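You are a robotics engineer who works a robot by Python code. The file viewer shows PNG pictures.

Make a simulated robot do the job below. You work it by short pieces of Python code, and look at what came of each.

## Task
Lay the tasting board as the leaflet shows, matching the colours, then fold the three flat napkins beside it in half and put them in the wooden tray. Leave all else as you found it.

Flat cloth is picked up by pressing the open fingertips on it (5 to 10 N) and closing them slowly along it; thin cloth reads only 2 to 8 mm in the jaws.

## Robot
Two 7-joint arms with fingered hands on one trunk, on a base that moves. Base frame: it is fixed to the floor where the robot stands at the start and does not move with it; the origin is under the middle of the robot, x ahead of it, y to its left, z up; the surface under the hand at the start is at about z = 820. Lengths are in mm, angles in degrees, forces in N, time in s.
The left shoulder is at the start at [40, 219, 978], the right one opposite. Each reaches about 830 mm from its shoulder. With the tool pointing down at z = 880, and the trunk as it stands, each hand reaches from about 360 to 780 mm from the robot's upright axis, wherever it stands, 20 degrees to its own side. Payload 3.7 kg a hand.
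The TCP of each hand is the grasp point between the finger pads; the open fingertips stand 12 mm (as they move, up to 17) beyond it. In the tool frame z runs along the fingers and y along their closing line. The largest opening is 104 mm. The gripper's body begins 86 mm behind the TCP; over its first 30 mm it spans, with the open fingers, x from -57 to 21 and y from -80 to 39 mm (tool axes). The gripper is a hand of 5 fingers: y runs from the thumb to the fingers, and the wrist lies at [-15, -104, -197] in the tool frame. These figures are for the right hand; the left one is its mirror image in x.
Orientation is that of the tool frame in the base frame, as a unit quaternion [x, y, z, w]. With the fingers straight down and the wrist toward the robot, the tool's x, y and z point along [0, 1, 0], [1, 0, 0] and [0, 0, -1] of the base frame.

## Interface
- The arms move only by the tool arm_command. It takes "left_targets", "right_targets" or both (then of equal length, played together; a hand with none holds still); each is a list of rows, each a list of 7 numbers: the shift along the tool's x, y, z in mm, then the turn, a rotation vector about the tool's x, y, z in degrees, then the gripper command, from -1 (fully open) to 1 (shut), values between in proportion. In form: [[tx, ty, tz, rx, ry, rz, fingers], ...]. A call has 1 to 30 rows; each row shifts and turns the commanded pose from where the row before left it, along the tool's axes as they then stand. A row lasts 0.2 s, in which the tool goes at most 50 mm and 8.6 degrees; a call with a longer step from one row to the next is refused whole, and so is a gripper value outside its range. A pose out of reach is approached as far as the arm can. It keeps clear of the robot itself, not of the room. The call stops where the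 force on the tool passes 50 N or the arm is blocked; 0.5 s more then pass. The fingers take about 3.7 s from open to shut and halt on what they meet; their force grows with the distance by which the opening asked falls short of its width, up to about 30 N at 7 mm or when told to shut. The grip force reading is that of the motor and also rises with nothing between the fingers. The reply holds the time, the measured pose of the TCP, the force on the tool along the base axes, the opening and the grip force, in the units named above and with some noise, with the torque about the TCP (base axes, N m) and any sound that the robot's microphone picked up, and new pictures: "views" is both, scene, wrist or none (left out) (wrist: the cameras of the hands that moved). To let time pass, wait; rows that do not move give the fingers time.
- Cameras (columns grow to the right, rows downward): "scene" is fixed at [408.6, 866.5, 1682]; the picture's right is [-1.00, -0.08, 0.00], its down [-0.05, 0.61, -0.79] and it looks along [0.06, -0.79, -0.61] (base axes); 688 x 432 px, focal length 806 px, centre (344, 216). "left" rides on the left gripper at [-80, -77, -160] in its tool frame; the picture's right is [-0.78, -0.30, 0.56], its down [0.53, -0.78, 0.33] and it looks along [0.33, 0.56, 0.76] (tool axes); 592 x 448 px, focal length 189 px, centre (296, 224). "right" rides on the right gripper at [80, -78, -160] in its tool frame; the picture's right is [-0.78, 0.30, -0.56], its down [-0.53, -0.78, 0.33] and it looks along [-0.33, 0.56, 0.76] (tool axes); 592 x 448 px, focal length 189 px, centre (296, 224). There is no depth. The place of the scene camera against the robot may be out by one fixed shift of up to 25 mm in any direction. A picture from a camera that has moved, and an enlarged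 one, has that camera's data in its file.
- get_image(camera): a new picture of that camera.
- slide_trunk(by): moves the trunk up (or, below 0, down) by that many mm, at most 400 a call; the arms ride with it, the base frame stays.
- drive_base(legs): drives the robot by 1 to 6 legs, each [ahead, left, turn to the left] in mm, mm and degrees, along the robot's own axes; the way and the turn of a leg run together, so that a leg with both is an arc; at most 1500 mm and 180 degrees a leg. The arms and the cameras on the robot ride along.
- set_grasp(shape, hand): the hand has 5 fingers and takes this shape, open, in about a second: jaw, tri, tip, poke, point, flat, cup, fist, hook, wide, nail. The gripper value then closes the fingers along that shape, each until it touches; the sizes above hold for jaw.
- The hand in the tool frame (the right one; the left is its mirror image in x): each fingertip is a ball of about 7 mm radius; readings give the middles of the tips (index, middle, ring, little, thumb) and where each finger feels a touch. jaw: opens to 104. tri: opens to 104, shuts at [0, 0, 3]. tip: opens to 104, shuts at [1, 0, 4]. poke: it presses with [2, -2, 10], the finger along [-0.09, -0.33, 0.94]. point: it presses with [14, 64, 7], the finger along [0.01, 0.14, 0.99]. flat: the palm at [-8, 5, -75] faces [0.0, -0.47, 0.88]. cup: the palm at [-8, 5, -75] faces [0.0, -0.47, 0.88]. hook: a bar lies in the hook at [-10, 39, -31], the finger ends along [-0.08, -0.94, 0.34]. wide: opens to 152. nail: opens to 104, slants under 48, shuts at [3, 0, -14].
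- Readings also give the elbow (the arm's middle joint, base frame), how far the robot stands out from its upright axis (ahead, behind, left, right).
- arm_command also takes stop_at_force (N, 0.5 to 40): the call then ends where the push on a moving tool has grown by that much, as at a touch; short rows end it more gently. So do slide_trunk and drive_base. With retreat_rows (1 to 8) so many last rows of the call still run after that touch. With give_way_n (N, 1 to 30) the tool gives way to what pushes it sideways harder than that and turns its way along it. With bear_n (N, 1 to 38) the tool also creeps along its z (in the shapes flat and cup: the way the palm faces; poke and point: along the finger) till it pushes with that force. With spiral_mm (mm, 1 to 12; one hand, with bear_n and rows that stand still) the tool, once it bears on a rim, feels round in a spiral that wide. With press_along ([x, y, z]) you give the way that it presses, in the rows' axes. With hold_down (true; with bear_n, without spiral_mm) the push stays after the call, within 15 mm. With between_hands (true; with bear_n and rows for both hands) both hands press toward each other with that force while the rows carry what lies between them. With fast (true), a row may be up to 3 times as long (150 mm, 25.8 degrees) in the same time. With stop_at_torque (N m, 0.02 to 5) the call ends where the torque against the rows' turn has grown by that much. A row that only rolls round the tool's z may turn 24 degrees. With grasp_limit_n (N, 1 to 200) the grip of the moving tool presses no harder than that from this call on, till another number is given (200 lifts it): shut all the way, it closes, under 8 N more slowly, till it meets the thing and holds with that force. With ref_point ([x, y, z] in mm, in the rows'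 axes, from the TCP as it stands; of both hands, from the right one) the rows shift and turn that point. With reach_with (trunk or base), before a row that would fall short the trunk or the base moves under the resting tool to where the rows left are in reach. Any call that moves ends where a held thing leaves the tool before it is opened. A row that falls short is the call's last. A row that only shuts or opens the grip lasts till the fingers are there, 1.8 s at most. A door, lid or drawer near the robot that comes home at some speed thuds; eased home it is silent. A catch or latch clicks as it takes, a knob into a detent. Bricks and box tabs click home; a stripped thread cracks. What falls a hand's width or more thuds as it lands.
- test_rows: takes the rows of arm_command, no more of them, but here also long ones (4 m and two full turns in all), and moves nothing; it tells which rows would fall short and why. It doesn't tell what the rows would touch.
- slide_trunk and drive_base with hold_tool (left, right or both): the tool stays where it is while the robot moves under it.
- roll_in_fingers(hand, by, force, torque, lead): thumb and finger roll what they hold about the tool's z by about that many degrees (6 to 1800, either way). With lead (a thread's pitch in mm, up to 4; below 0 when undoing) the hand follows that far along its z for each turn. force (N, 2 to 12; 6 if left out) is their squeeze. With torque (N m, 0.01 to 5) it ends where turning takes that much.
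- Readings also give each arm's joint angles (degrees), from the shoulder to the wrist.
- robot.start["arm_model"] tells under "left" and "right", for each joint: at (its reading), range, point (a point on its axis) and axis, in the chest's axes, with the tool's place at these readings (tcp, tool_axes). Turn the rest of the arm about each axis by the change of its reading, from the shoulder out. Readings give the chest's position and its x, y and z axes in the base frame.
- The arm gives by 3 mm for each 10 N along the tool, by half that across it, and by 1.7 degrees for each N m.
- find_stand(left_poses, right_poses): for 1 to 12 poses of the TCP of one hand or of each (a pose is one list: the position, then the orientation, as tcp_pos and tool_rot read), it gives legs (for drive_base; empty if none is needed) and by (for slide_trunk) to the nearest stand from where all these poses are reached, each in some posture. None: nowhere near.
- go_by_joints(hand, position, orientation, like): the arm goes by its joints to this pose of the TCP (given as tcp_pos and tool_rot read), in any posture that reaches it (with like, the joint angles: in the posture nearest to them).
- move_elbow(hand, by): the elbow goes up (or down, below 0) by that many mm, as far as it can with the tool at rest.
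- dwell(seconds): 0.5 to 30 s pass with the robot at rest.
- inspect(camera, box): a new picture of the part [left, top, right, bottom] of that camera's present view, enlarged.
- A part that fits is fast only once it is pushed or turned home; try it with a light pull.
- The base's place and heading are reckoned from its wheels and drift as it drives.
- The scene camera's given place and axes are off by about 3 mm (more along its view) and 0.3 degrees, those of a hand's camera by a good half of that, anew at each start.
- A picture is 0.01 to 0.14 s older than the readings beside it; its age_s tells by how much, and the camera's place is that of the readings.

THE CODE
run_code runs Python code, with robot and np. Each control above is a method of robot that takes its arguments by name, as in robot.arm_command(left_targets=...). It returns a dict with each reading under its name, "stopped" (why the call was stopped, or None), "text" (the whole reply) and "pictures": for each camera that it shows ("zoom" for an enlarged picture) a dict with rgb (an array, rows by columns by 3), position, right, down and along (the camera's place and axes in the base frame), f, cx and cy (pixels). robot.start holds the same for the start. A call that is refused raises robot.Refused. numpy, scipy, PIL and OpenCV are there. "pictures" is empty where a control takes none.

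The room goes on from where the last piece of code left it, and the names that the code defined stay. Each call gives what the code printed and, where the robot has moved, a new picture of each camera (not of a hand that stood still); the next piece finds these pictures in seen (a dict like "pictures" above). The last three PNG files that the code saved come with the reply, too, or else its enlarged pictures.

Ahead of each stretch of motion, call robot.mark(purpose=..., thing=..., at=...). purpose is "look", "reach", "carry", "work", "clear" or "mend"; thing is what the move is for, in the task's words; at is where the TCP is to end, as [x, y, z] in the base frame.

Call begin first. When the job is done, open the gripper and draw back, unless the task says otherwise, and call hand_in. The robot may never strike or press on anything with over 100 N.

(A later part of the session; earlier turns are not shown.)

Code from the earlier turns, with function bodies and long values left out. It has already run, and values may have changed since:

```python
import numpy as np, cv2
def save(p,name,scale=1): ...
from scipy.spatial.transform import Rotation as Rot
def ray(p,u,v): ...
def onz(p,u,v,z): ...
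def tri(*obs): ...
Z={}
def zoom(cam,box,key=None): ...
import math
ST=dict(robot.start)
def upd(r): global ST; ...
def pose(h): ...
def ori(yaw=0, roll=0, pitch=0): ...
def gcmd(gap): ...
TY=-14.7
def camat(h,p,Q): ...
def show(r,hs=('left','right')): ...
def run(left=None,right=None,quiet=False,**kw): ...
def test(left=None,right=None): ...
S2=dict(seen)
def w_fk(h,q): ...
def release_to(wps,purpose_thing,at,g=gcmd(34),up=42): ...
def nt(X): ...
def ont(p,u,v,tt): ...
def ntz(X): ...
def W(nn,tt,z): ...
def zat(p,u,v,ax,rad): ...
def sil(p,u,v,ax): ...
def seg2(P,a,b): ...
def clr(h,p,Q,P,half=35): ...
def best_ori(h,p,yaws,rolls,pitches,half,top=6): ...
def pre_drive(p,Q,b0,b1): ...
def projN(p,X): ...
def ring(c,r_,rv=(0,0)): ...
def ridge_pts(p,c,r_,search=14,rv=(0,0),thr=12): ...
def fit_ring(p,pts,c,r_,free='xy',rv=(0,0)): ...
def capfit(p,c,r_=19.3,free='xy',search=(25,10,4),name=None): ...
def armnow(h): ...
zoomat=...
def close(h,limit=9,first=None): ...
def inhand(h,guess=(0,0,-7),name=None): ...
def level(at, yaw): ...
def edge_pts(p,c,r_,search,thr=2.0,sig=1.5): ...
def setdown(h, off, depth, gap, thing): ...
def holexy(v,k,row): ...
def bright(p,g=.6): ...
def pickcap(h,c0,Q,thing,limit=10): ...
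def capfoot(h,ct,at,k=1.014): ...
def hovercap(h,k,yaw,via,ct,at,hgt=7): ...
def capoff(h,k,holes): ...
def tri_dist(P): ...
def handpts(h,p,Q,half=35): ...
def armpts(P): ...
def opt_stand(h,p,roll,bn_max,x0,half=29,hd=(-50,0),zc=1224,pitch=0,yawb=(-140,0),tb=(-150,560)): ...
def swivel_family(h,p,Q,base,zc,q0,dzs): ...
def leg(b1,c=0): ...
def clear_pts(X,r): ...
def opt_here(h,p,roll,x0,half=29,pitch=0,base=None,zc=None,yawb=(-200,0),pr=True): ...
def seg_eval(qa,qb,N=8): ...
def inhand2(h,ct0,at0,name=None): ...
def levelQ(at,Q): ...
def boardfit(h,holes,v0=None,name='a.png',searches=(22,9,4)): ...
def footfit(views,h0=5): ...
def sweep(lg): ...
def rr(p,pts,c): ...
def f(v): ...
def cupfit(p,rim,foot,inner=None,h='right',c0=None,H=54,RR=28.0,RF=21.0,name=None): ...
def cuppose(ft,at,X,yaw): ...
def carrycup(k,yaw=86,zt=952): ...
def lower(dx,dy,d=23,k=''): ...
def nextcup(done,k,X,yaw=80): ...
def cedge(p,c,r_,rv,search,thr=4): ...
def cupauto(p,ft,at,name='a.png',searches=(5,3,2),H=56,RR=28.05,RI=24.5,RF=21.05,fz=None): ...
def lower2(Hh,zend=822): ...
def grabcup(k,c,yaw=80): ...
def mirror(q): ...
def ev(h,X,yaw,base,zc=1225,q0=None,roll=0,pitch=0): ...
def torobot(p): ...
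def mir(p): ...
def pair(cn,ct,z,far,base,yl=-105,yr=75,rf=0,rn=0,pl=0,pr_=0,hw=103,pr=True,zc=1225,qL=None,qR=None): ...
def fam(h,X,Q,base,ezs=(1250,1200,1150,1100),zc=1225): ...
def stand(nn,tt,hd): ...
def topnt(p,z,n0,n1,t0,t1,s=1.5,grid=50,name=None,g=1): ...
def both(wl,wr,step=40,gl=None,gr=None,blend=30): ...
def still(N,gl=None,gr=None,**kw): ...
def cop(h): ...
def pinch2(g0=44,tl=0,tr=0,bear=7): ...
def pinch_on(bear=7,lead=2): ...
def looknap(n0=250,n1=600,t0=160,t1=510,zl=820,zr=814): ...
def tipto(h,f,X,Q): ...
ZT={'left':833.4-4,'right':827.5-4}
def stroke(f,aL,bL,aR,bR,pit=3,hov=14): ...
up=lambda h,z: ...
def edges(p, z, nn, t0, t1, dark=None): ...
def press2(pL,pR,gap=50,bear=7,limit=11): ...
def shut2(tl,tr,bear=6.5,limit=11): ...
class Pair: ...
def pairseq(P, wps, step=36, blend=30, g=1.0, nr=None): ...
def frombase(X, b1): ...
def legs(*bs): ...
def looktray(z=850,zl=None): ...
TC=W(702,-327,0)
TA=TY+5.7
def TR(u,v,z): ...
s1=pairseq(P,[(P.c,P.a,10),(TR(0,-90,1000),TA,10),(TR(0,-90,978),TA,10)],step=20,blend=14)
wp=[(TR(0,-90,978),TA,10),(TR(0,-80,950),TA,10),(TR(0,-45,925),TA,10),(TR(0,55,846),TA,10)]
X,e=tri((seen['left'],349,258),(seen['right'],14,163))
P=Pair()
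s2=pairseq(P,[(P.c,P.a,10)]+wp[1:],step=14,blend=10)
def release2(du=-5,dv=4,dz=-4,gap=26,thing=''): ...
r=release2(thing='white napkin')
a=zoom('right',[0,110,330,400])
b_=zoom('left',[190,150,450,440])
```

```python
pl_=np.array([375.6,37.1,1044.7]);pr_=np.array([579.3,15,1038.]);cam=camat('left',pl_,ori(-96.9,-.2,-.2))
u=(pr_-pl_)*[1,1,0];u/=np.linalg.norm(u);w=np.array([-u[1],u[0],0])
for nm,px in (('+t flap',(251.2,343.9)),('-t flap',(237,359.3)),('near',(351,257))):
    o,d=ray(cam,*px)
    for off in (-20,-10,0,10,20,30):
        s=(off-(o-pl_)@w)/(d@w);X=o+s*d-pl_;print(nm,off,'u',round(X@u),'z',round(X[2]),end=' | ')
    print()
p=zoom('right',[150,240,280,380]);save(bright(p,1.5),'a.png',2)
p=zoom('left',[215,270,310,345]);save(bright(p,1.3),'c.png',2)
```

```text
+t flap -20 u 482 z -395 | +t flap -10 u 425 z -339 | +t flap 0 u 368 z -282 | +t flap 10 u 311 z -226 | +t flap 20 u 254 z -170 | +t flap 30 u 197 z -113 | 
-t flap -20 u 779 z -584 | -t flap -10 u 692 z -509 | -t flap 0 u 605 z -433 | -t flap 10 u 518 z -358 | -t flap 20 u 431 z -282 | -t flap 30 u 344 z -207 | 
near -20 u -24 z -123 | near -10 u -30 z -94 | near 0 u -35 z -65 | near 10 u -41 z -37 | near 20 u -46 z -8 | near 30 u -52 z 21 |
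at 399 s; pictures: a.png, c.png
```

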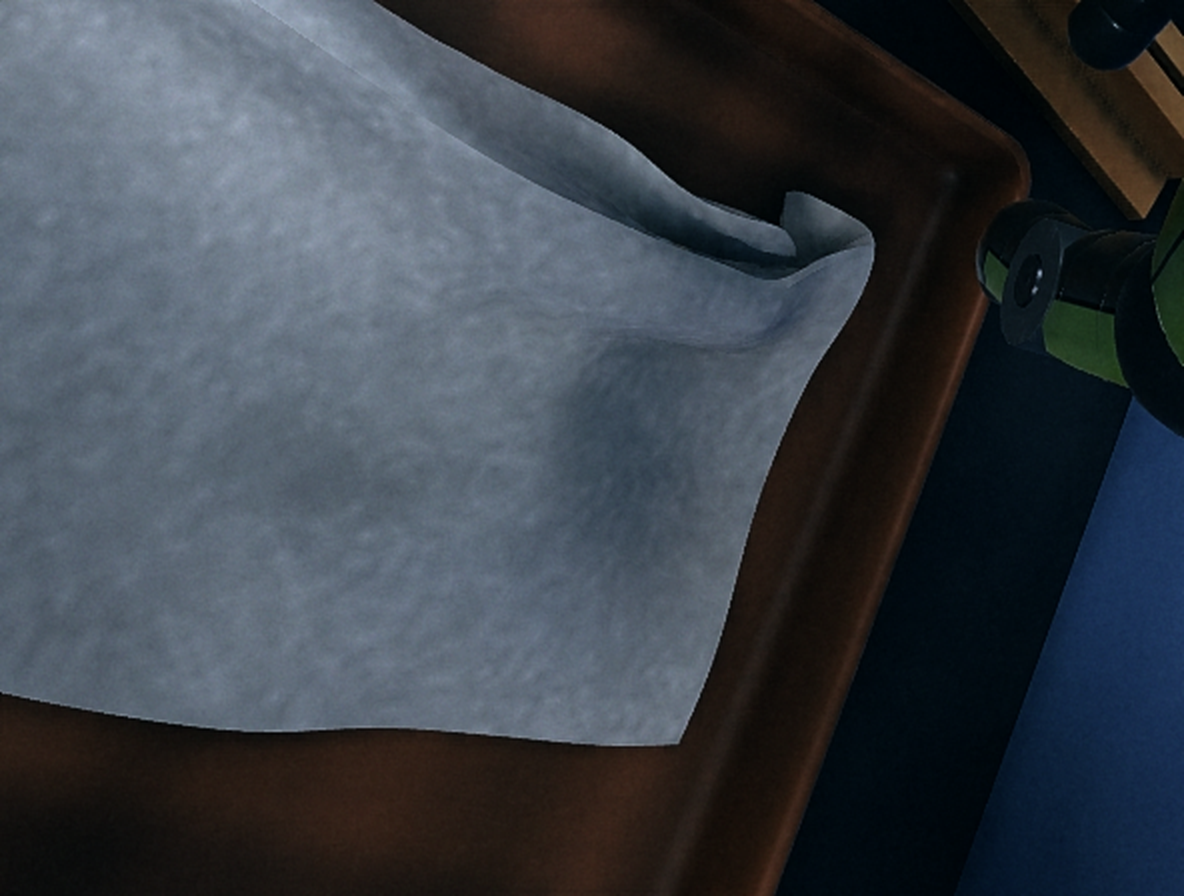

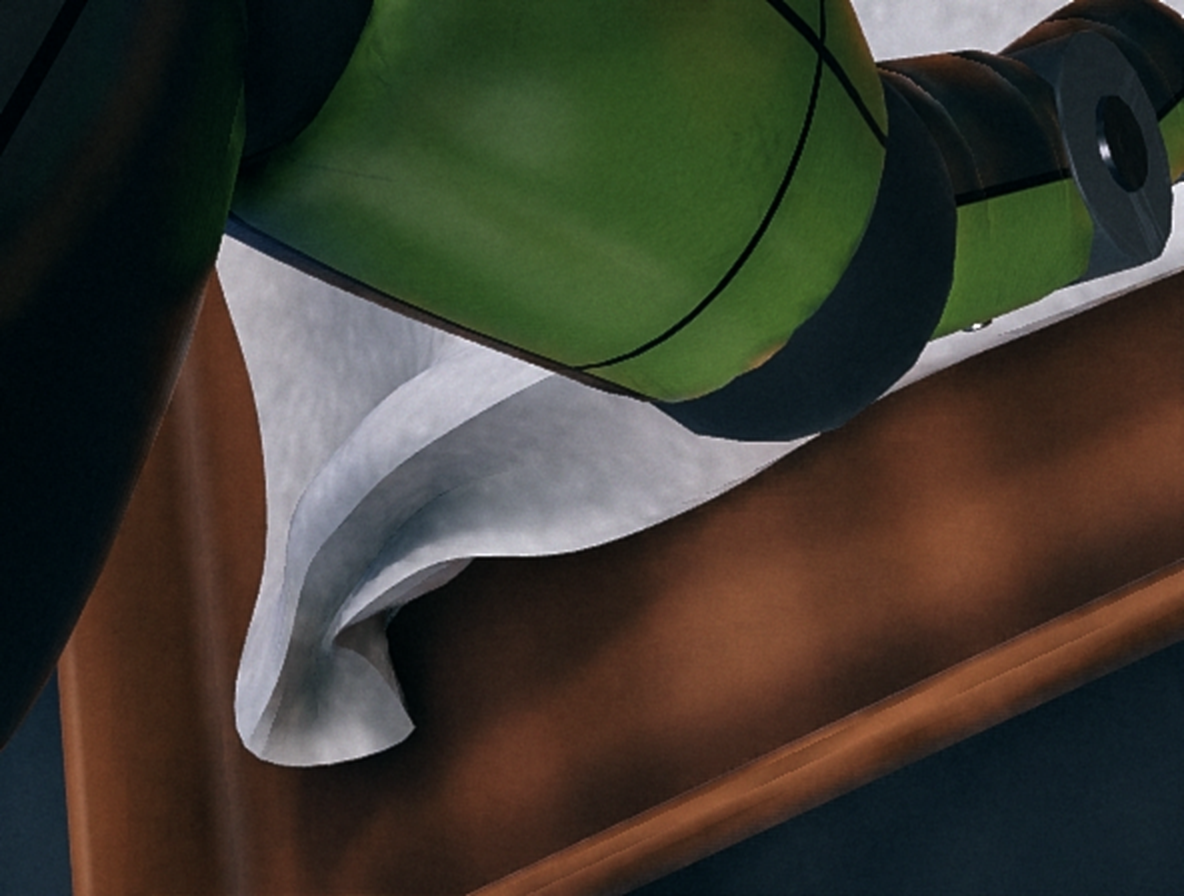

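```python
ps=robot.get_image(camera='scene')['pictures']['scene']
save(cv2.resize(bright(ps,1),None,fx=2,fy=2,interpolation=cv2.INTER_CUBIC),'a.png')
pl,pr=looktray()
print(ST['robot x, y, heading'])
```

```text
[197.4, -160.3, -22.6]
at 399 s; pictures: a.png, b.png
```

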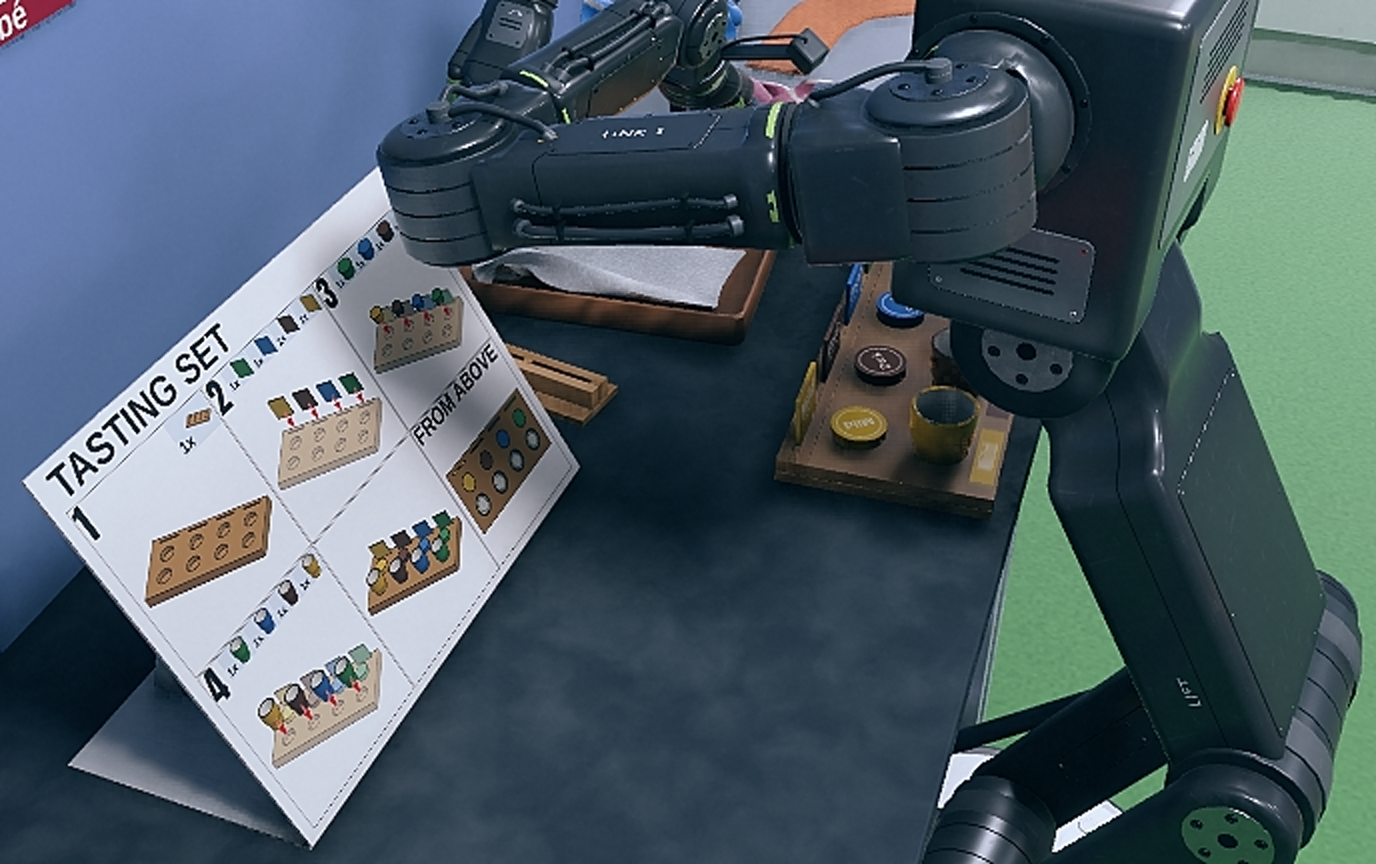

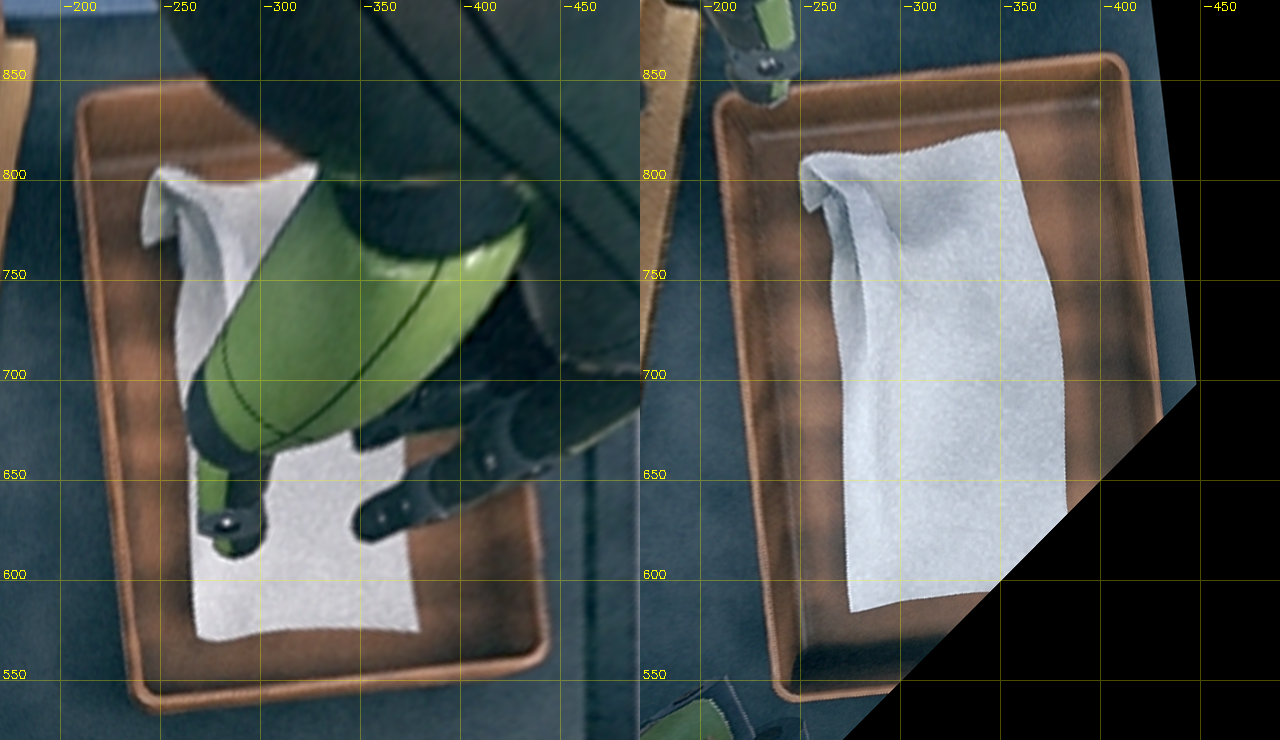

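```python
a=zoomat('right',W(780,-320,826),45,'z1') if False else None
def proj(p,X):
    D=np.array(X)-p['position'];a=D@p['along'];return p['cx']+p['f']*(D@p['right'])/a,p['cy']+p['f']*(D@p['down'])/a
print(proj(pr,W(780,-320,826)),proj(pr,W(600,-320,826)),proj(pl,W(600,-320,826)),proj(pl,W(800,-320,826)))
save(np.hstack([cv2.resize(bright(pl,.8),None,fx=1.3,fy=1.3),cv2.resize(bright(pr,.8),None,fx=1.3,fy=1.3)]),'a.png')
```

```text
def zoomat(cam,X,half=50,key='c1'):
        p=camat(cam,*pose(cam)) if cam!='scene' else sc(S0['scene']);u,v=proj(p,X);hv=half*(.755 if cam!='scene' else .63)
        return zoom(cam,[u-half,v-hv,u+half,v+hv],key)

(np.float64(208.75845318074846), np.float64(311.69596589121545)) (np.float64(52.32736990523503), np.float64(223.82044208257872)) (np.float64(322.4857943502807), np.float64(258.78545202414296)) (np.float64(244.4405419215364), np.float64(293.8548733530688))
at 399 s; pictures: a.png
```

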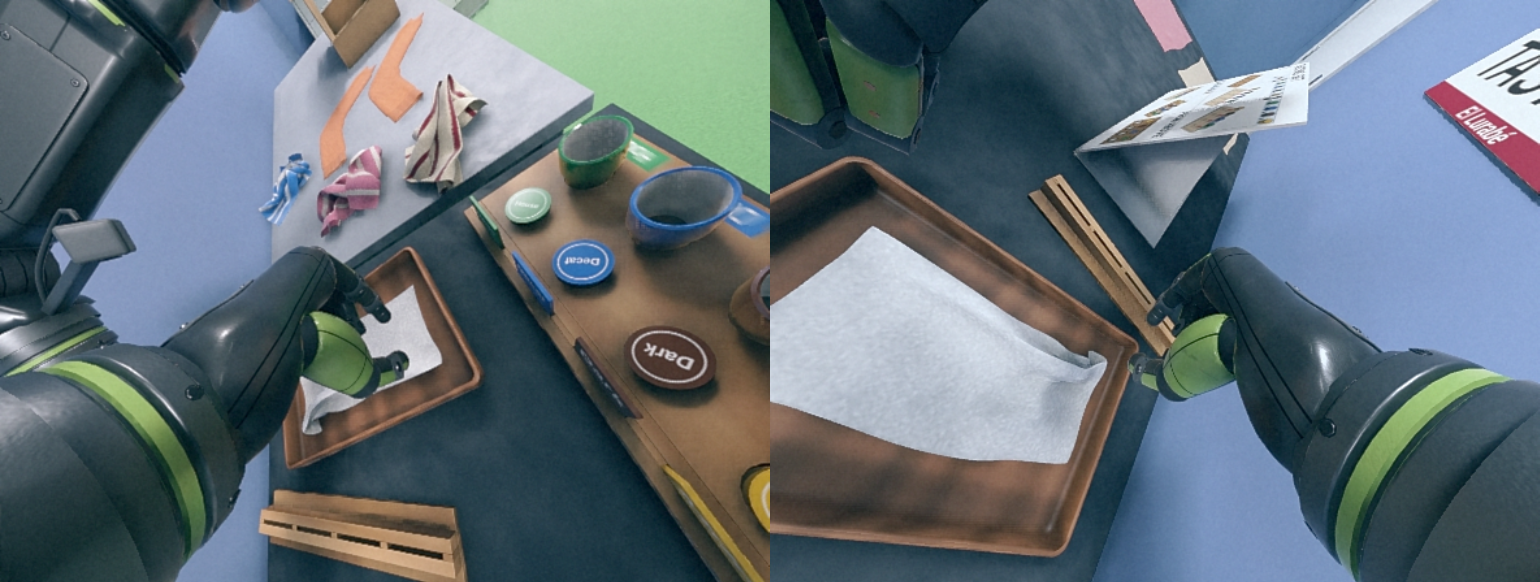

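```python
a=zoom('right',[150,250,280,370],'z1');b_=zoom('left',[215,280,275,345],'z2')
save(bright(a,.7),'a.png');save(bright(b_,.8),'b.png')
c=zoom('scene',[220,110,400,180],'z3');save(bright(c,1),'c.png')
```

```text
at 399 s; pictures: a.png, b.png, c.png
```

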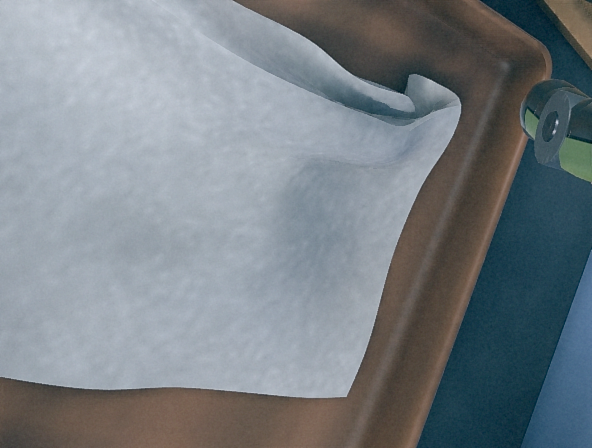

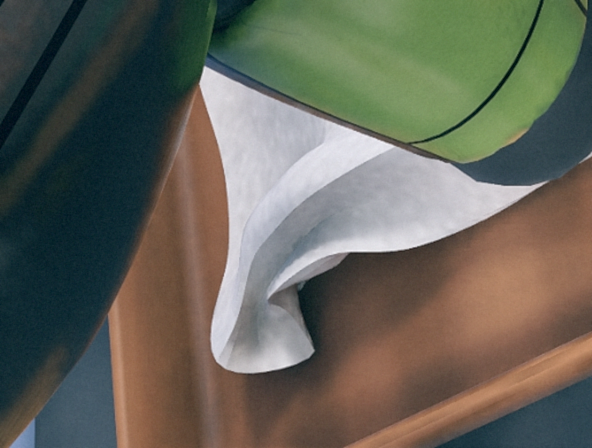

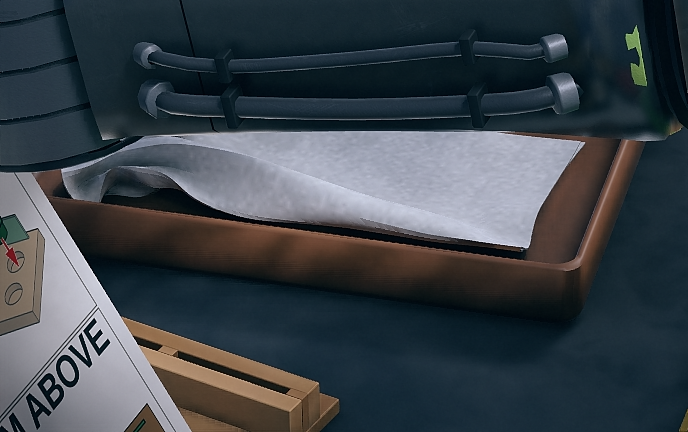

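```python
def pathcheck(bs,extra=None,N=8):
    b0=list(ST['robot x, y, heading']);pts=[];rad=[]
    for h in('left','right'):
        p,R,P=w_fk(h,ST[h+'_joint angles']);a=handpts(h,*pose(h),ST[h+'_finger_gap']/2);c=armpts(P)
        pts.append((h+' hand',*a));pts.append((h+' arm',*c))
    if extra is not None:pts.append(('cloth',extra,np.full(len(extra),5.)))
    cur=b0
    for lg,b1 in zip(legs(*bs),bs):
        for a in np.linspace(0,1,N)[1:]:
            th=math.radians(lg[2]*a)+1e-9;V=np.array([[math.sin(th),-(1-math.cos(th))],[1-math.cos(th),math.sin(th)]])/th
            d=Rot.from_euler('z',cur[2],degrees=True).apply(np.r_[V@np.array(lg[:2])*a,0]);bb=np.array([cur[0]+d[0],cur[1]+d[1],0]);hd=cur[2]+lg[2]*a
            Rr=Rot.from_euler('z',hd-b0[2],degrees=True);s=''
            for nm,X,r in pts:
                c=clear_pts(Rr.apply(X-[b0[0],b0[1],0])+bb,r);s+=f" | {nm} lf {c['leaf']:.0f} w {c['wall']:.0f}"
            print(ntz(bb)[:2].round(),round(hd),'leg',round(np.hypot(*(ntz(bb)[:2]-[300,750]))),s)
        cur=list(b1)
bR=stand(-18,715,-20)
pathcheck([stand(60,110,-22),stand(-18,520,-20.5),bR],N=5)
print(ntz(pose('left')[0]),ntz(pose('right')[0]))
```

```text
[189. -51.] -22 leg 809  | left hand lf 207 w 351 | left arm lf 140 w 296 | right hand lf 127 w 159 | right arm lf 233 w 161
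[146.   3.] -22 leg 763  | left hand lf 212 w 393 | left arm lf 180 w 340 | right hand lf 80 w 201 | right arm lf 191 w 203
[103.  56.] -22 leg 721  | left hand lf 215 w 435 | left arm lf 220 w 383 | right hand lf 41 w 244 | right arm lf 164 w 245
[ 60. 110.] -22 leg 684  | left hand lf 234 w 478 | left arm lf 260 w 427 | right hand lf 61 w 287 | right arm lf 157 w 287
[ 42. 213.] -22 leg 596  | left hand lf 247 w 495 | left arm lf 283 w 447 | right hand lf 80 w 304 | right arm lf 142 w 304
[ 22. 315.] -21 leg 516  | left hand lf 266 w 513 | left arm lf 329 w 468 | right hand lf 100 w 323 | right arm lf 160 w 322
[  3. 418.] -21 leg 446  | left hand lf 285 w 532 | left arm lf 359 w 489 | right hand lf 120 w 342 | right arm lf 180 w 340
[-18. 520.] -20 leg 392  | left hand lf 305 w 552 | left arm lf 384 w 511 | right hand lf 141 w 362 | right arm lf 200 w 359
[-18. 569.] -20 leg 366  | left hand lf 306 w 551 | left arm lf 395 w 512 | right hand lf 145 w 361 | right arm lf 200 w 359
[-18. 618.] -20 leg 344  | left hand lf 310 w 551 | left arm lf 411 w 512 | right hand lf 160 w 361 | right arm lf 202 w 358
[-18. 666.] -20 leg 329  | left hand lf 322 w 550 | left arm lf 431 w 513 | right hand lf 187 w 361 | right arm lf 205 w 358
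[-18. 715.] -20 leg 320  | left hand lf 340 w 550 | left arm lf 456 w 513 | right hand lf 215 w 361 | right arm lf 217 w 357
[ 567.2 -275.   970.9] [ 772.8 -255.3  963.8]
at 399 s; pictures: none, as the robot has not moved
```

```python
cands=[]
def walk(nm,o,d=0):
    if isinstance(o,dict):
        if 'rgb' in o and 'along' in o: cands.append((nm,o))
        elif d<2:
            for k,v in o.items(): walk(f'{nm}[{k}]',v,d+1)
for k,v in list(globals().items()):
    if not k.startswith('_') and k not in('cands',): walk(k,v)
X=W(0,900,0)
good=[]
for nm,p in cands:
    D=X-p['position']
    if D@p['along']>0:
        u,v=proj(p,X)
        if 0<u<p['rgb'].shape[1] and 0<v<p['rgb'].shape[0]:print(nm,round(u),round(v),ntz(np.array(p['position'])).round());good.append(p)
print(len(cands))
if good: save(np.vstack([np.hstack([bright(p,1)[:432,:592] for p in (good+good+good+good)[i:i+2]]) for i in(0,2)]),'a.png')
```

```text
seen[right] 184 56 [ 674. -340. 1108.]
S0[left] 289 410 [ 449.   15. 1160.]
Z[lz] 82 327 [ 290.  425. 1212.]
Z[body] 476 218 [ 273. -489. 1036.]
ST[pictures][left] 289 410 [ 449.   15. 1160.]
S1[left] 311 395 [ 449.   15. 1405.]
S2[left] 315 378 [ 272.  515. 1436.]
S3[left] 362 395 [ 287.  403. 1210.]
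S4[left] 362 395 [ 287.  402. 1212.]
S5[left] 367 415 [ 367.  391. 1211.]
S6[left] 367 416 [ 366.  391. 1211.]
S7[right] 148 37 [ 733. -198. 1074.]
S7[left] 358 391 [ 354.  441. 1211.]
pb 498 247 [ 360. -401. 1036.]
S8[right] 190 114 [ 330. -303. 1159.]
S8[left] 260 409 [ 260.  437. 1162.]
P0 184 73 [ 748. -203. 1056.]
P1 162 62 [ 771.  -69. 1028.]
pr 184 56 [ 674. -340. 1108.]
145
at 399 s; pictures: a.png
```

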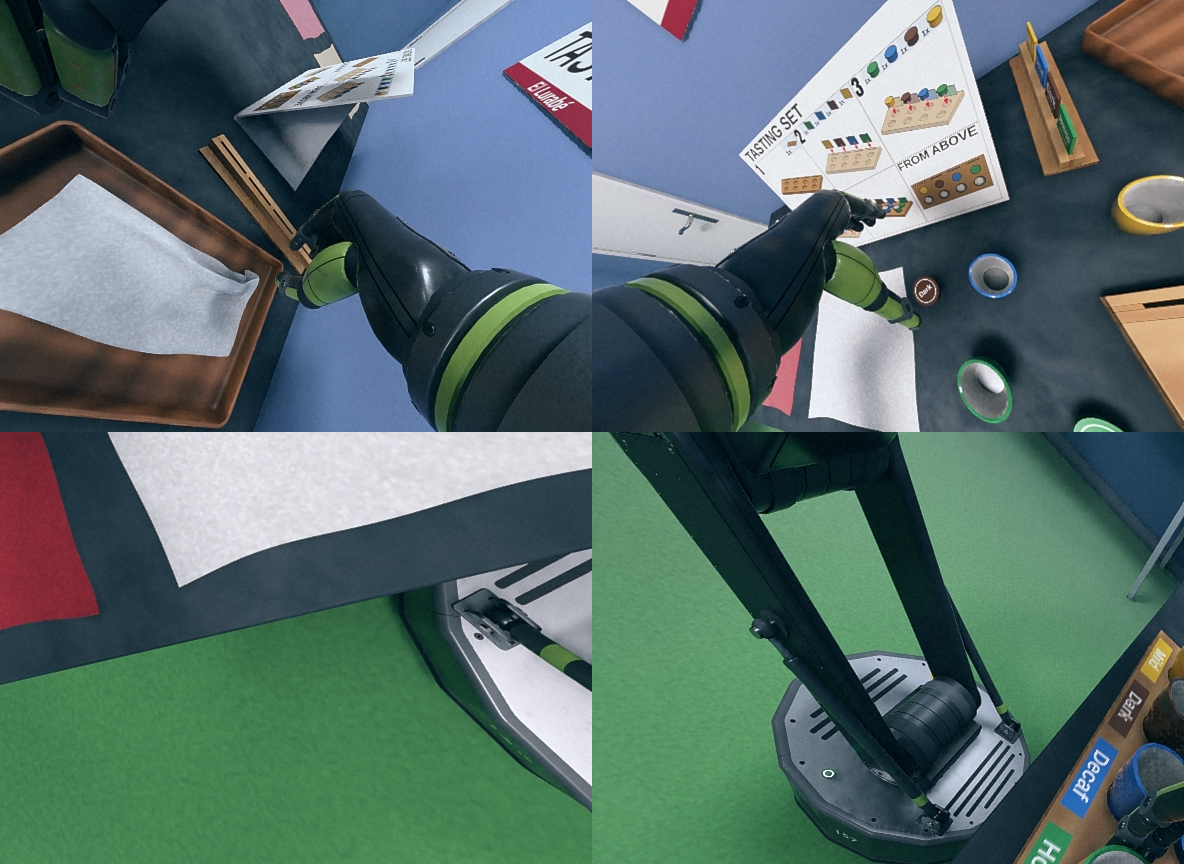

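```python
p=Z['body']
for uv in[(452,2),(500,60),(560,125),(588,152),(538,167)]:print(uv,ntz(onz(p,*uv,0)).round())
save(topnt(p,0,-500,600,200,1400,.7,grid=100),'a.png')
p=S2['left'];save(np.hstack([topnt(p,0,-500,600,200,1400,.6,grid=100),topnt(p,818,200,1000,200,1100,.825,grid=100)]),'b.png')
```

```text
(452, 2) [-996. 2316.    0.]
(500, 60) [-591. 2259.    0.]
(560, 125) [ -77. 2263.    0.]
(588, 152) [ 172. 2303.    0.]
(538, 167) [  20. 1640.    0.]
at 399 s; pictures: a.png, b.png
```

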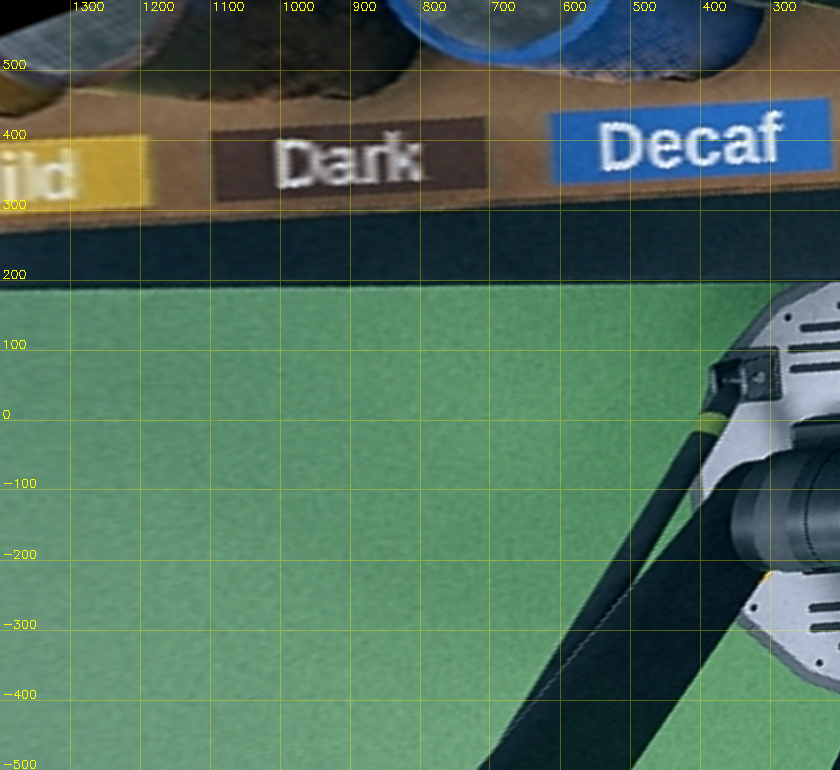

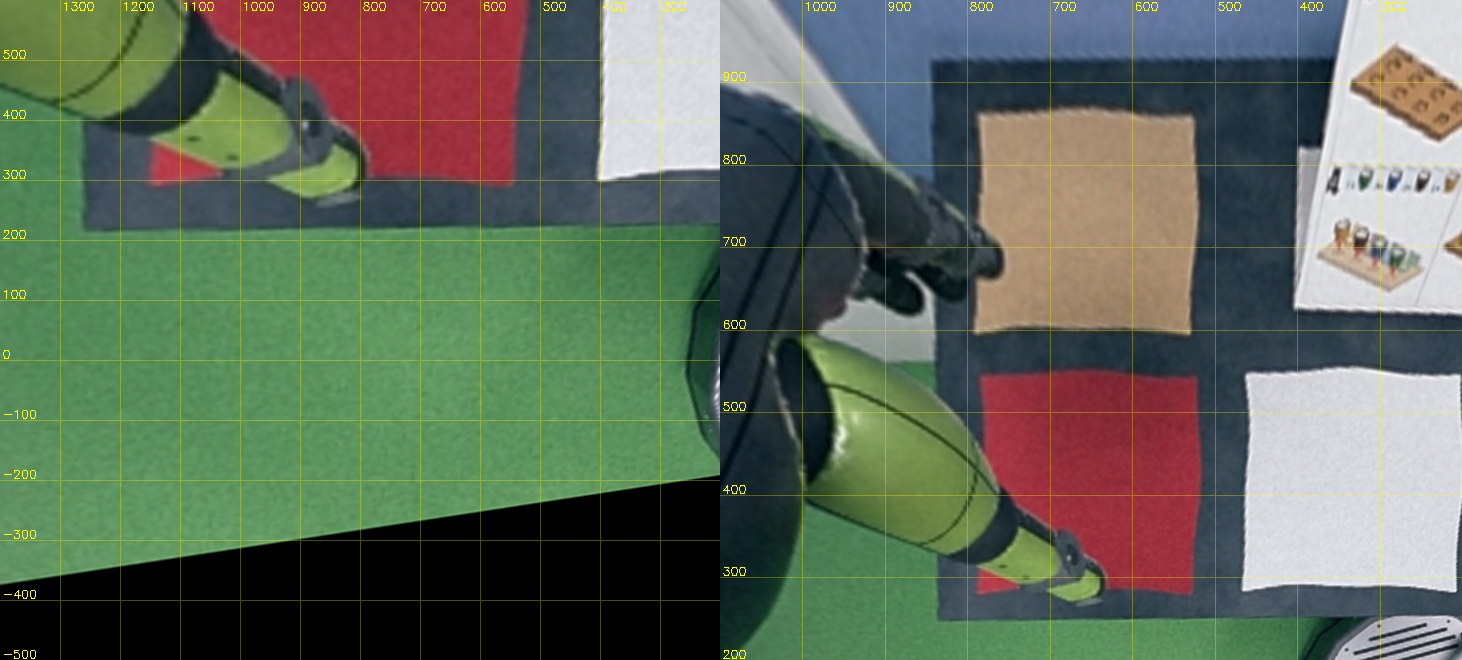

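```python
bR=stand(-20,715,-20);bs=[stand(30,90,-22),bR]
pathcheck(bs,N=4)
robot.mark(purpose='reach',thing='red napkin',at=[float(x) for x in W(514,655,860)])
r=upd(robot.drive_base(legs=legs(*bs)));show(r)
print(ntz(pose('left')[0]),ntz(pose('right')[0]))
looknap(250,600,480,830)
```

```text
[165. -40.] -22 leg 801  | left hand lf 221 w 375 | left arm lf 162 w 321 | right hand lf 118 w 183 | right arm lf 226 w 185
[97. 25.] -22 leg 753  | left hand lf 235 w 441 | left arm lf 224 w 389 | right hand lf 69 w 250 | right arm lf 191 w 251
[30. 90.] -22 leg 713  | left hand lf 263 w 508 | left arm lf 285 w 457 | right hand lf 88 w 317 | right arm lf 190 w 317
[ 16. 299.] -21 leg 534  | left hand lf 271 w 520 | left arm lf 328 w 474 | right hand lf 105 w 330 | right arm lf 166 w 329
[ -1. 507.] -21 leg 387  | left hand lf 290 w 535 | left arm lf 367 w 494 | right hand lf 125 w 345 | right arm lf 185 w 343
[-20. 715.] -20 leg 322  | left hand lf 342 w 552 | left arm lf 458 w 515 | right hand lf 217 w 363 | right arm lf 219 w 359
t 404.8 stopped None
left [457.6 461.6 971. ] ypr [-96.4  -0.3  -0.4] F [-0.2, 0.2, -0.5] gap 26.4 gf 0.0 q [78.6, 14.3, -89.5, 109.4, 65.8, -56.3, 22.1] elb [585.9, 840.1, 1166.0]
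right [662.4 438.1 963.7] ypr [ 83.4 -10.    0.8] F [-0.1, -0.1, 0.2] gap 25.2 gf 0.0 q [76.5, 28.7, -78.2, 70.9, 106.8, -67.3, -71.5] elb [348.0, 253.9, 1163.9]
base [165.2, 696.1, -19.7] chest [169.7, 694.2, 1226.5]
[325.5 562.6 971. ] [529.5 591.8 963.7]
at 405 s; pictures: scene, right, left, a.png, b.png
```

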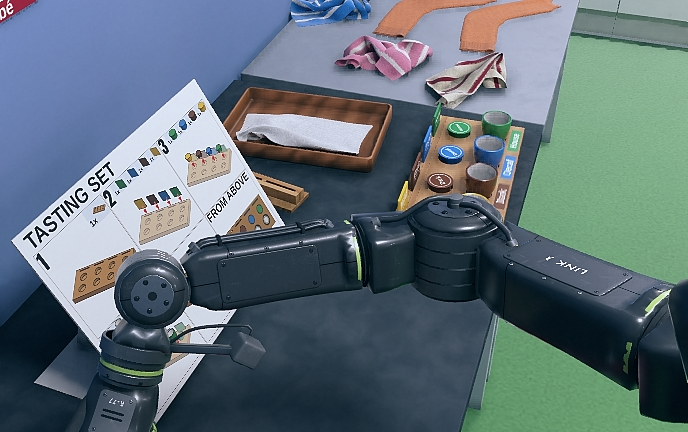

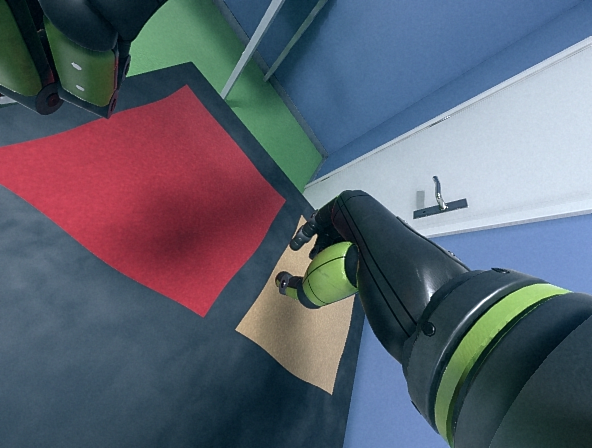

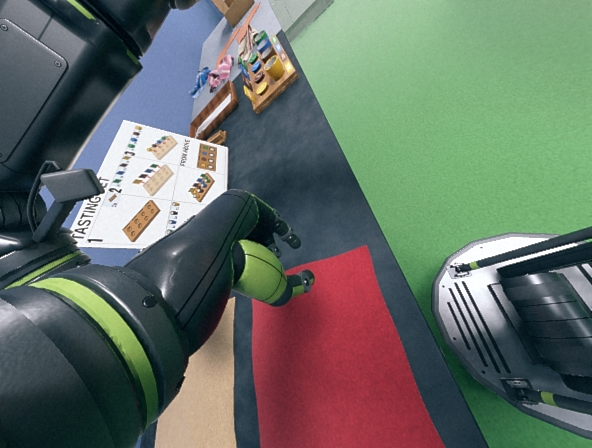

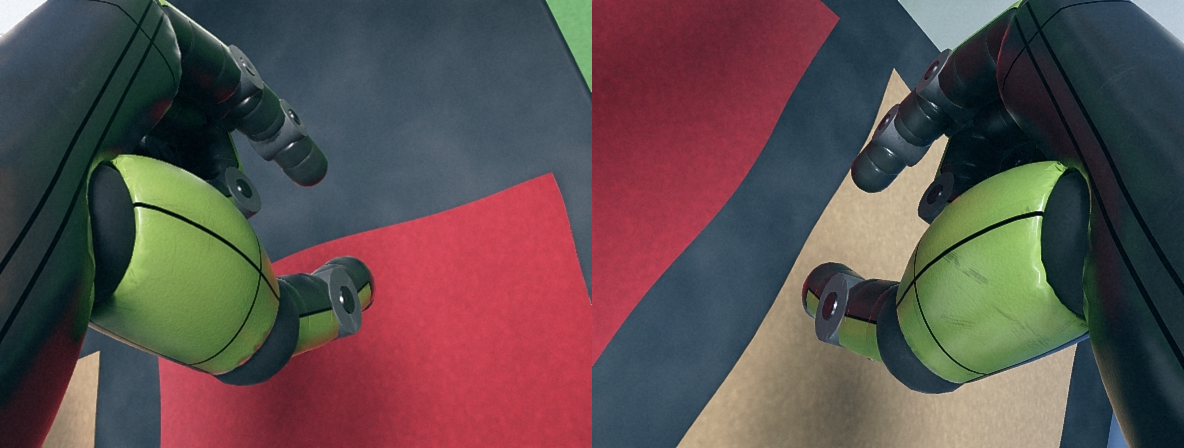

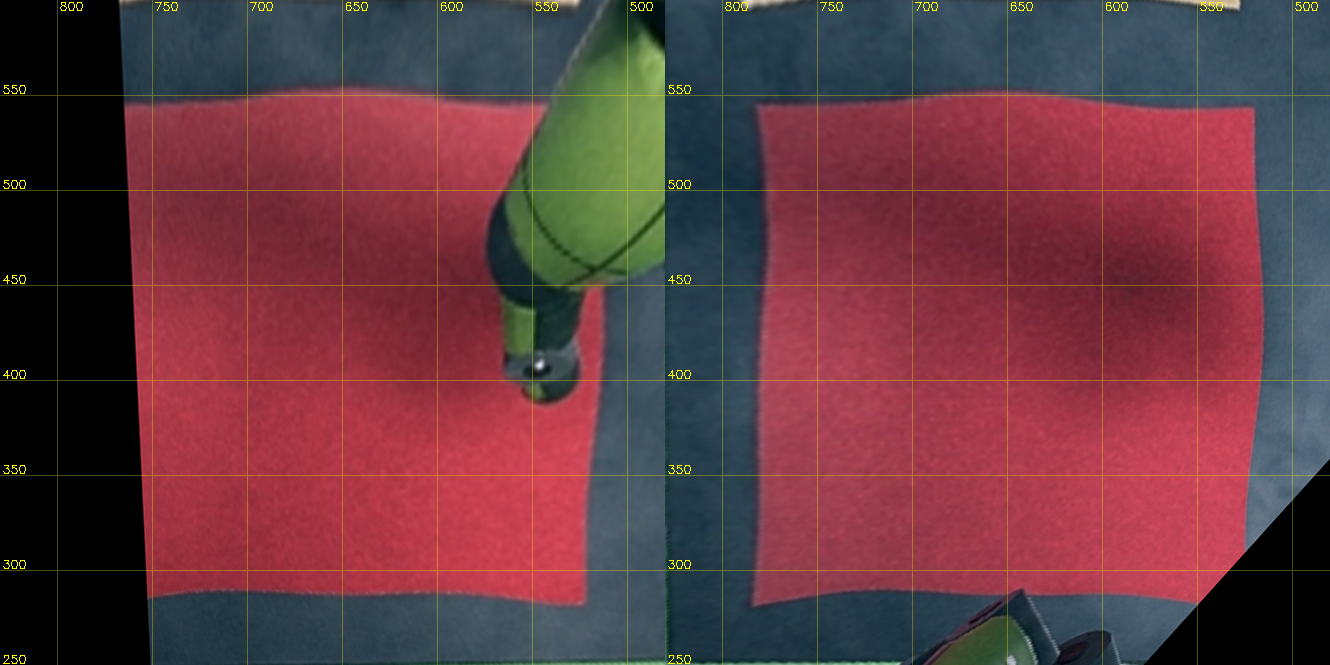

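```python
QL=ori(TY-90,0,-.6);QR=ori(TY+90,0,.7);print(ZT)
pL=(314,653);pR=(524,651)
g=gcmd(51)
sL,sR=both([(W(*pL,ZT['left']+60),QL),(W(*pL,ZT['left']+24),QL)],[(W(*pR,ZT['right']+60),QR),(W(*pR,ZT['right']+24),QR)],step=30,gl=g,gr=g,blend=20)
r=test(left=sL,right=sR)
if 'every row' in r['text']:
    robot.mark(purpose='reach',thing='red napkin',at=[float(x) for x in W(*pR,ZT['right'])])
    r=run(left=sL,right=sR);print(ntz(pose('left')[0]),ntz(pose('right')[0]))
    looknap(250,600,480,830)
    print([ST['left_fingertips'][i] for i in(0,4)],[ST['right_fingertips'][i] for i in(0,4)])
```

```text
{'left': 829.4, 'right': 823.5}
TEST every row is in reach
left fingertips at the last pose, as now bent (base frame): [[464.0, 532.0, 849.0], [478.0, 554.0, 900.0], [495.0, 552.0, 908.0], [506.0, 551.0, 915.0], [475.0, 572.0, 850.0]]
right fingertips at the last pose, as now bent (base frame): [[677.0, 515.0, 843.0], [679.0, 491.0, 895.0], [694.0, 484.0, 903.0], [706.0, 480.0, 909.0], [667.0, 476.0, 845.0]]
t 407.1 stopped None
left [469.7 551.1 853.3] ypr [-104.5   -0.    -0.6] F [-0.3, 0.1, -0.3] gap 49.6 gf 0.0 q [67.2, 29.6, -99.2, 112.1, 61.7, -41.8, 2.8] elb [572.0, 931.0, 1114.0]
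right [671.7 496.1 847.6] ypr [75.3  0.1  1.1] F [0.1, 0.3, 0.0] gap 50.2 gf 0.0 q [67.7, 14.8, -82.0, 53.3, 105.0, -61.5, -68.1] elb [380.8, 320.0, 1112.0]
base [165.2, 696.1, -19.7] chest [170.0, 694.7, 1226.8]
left joints allow a turn about the tool's z of: [180.0, -100.0]|right joints allow a turn about the tool's z of: [180.0, -20.0]
[314.5 652.3 853.3] [523.8 650.3 847.6]
[[0.0, 32.0, 4.0], [-0.2, -34.2, 2.9]] [[-0.2, 32.8, 3.7], [0.3, -34.3, 1.8]]
at 407 s; pictures: scene, right, left, a.png, b.png
```

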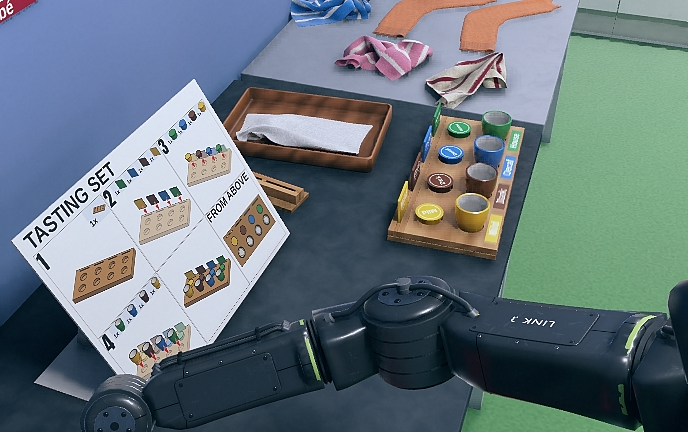

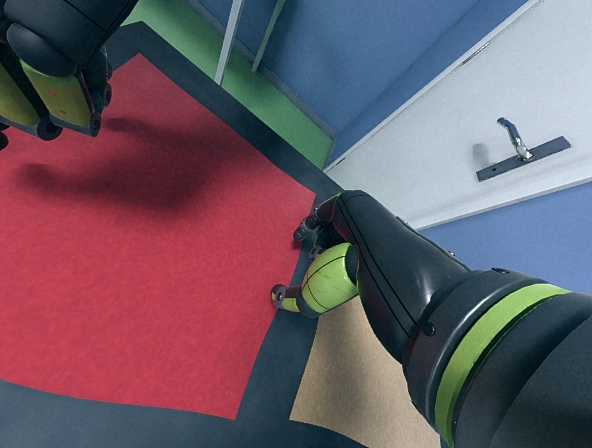

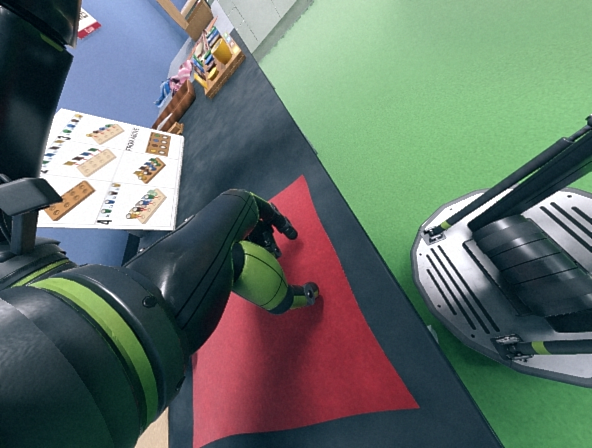

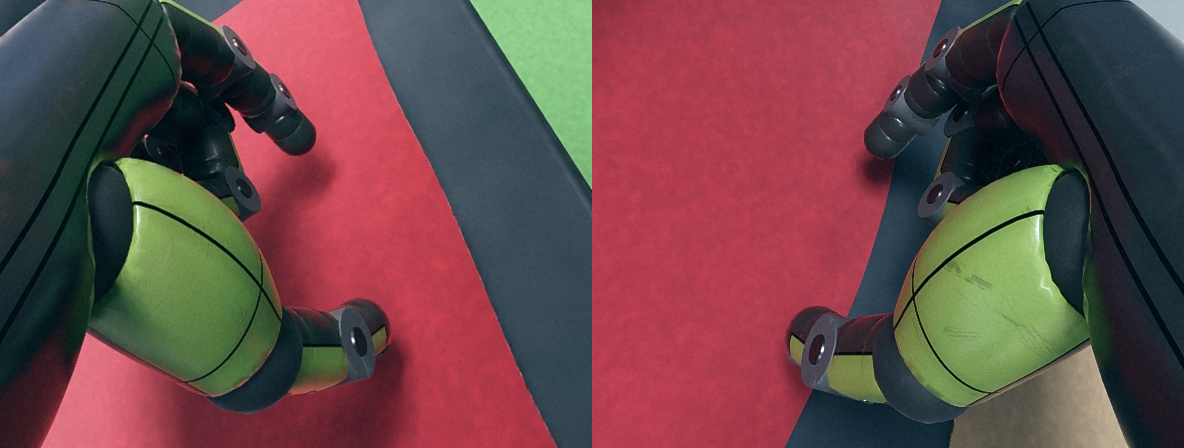

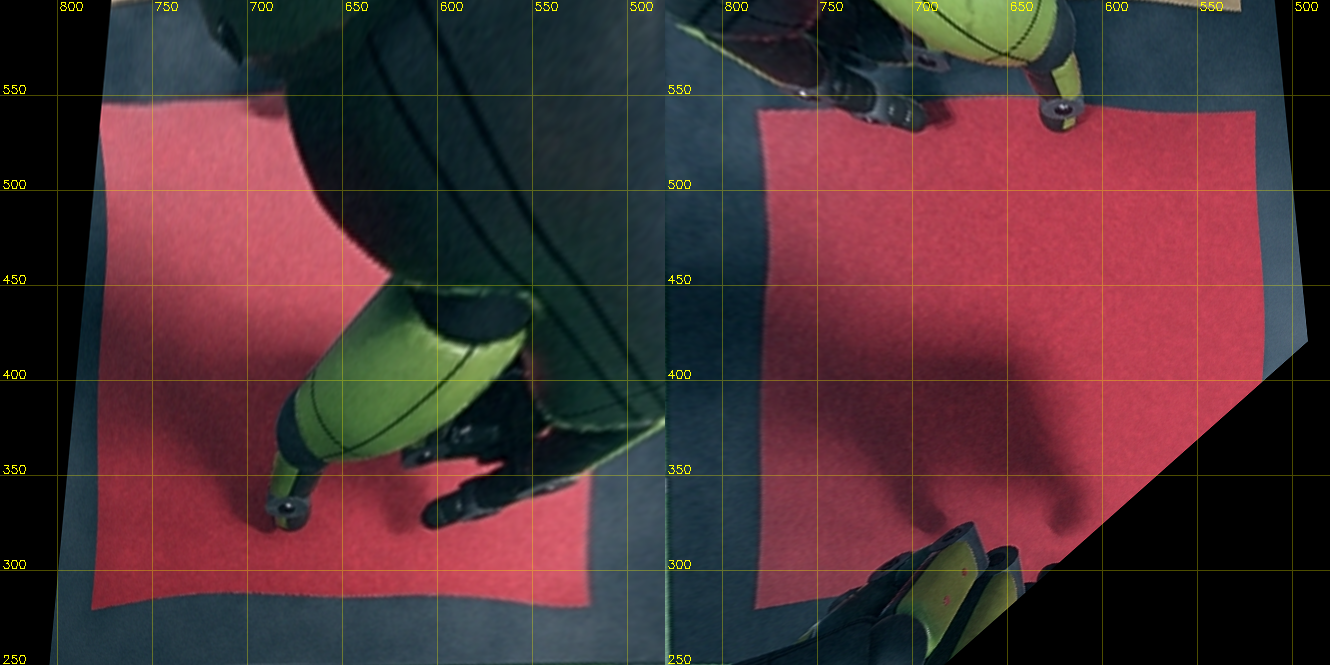

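```python
pL=(313,651);pR=(522,651)
robot.mark(purpose='reach',thing='red napkin',at=[float(x) for x in W(*pR,ZT['right']+3)])
r=press2(pL,pR,limit=10)
looknap(250,600,480,830)
```

```text
t 409.6 stopped None
left [466.9 550.  833.7] ypr [-105.1    0.    -0.3] F [-1.1, 0.6, 8.3] gap 51.0 gf 0.1 q [65.2, 28.5, -100.2, 109.4, 60.7, -40.2, 1.2] elb [567.9, 927.0, 1102.9]
right [671.2 497.6 827. ] ypr [75.4 -0.2  0.4] F [-1.3, -0.1, 8.0] gap 51.6 gf 0.0 q [65.4, 13.1, -81.1, 49.6, 105.0, -60.7, -71.7] elb [381.0, 328.9, 1099.8]
base [165.2, 696.1, -19.7] chest [167.8, 695.3, 1226.7]
left_mean force: [-0.59, 0.39, 5.33]|right_mean force: [-0.54, -0.29, 4.95]|right_touch: [[2.1, 35.3, 12.0], -, -, -, -]|left joints allow a turn about the tool's z of: [180.0, -120.0]|right joints allow a turn about the tool's z of: [180.0, -20.0]
left F tool [-1.2 -0.2 -8.3] T [285.  58. -49.] centre of pressure x,y [  7.  -34.3]
right F tool [ 1.2 -0.5 -8. ] T [194.  -9.   9.] centre of pressure x,y [ -1.1 -24.2]
[312.1 650.5 833.7] [523.  651.6 827. ]
at 410 s; pictures: scene, right, left, a.png, b.png
```

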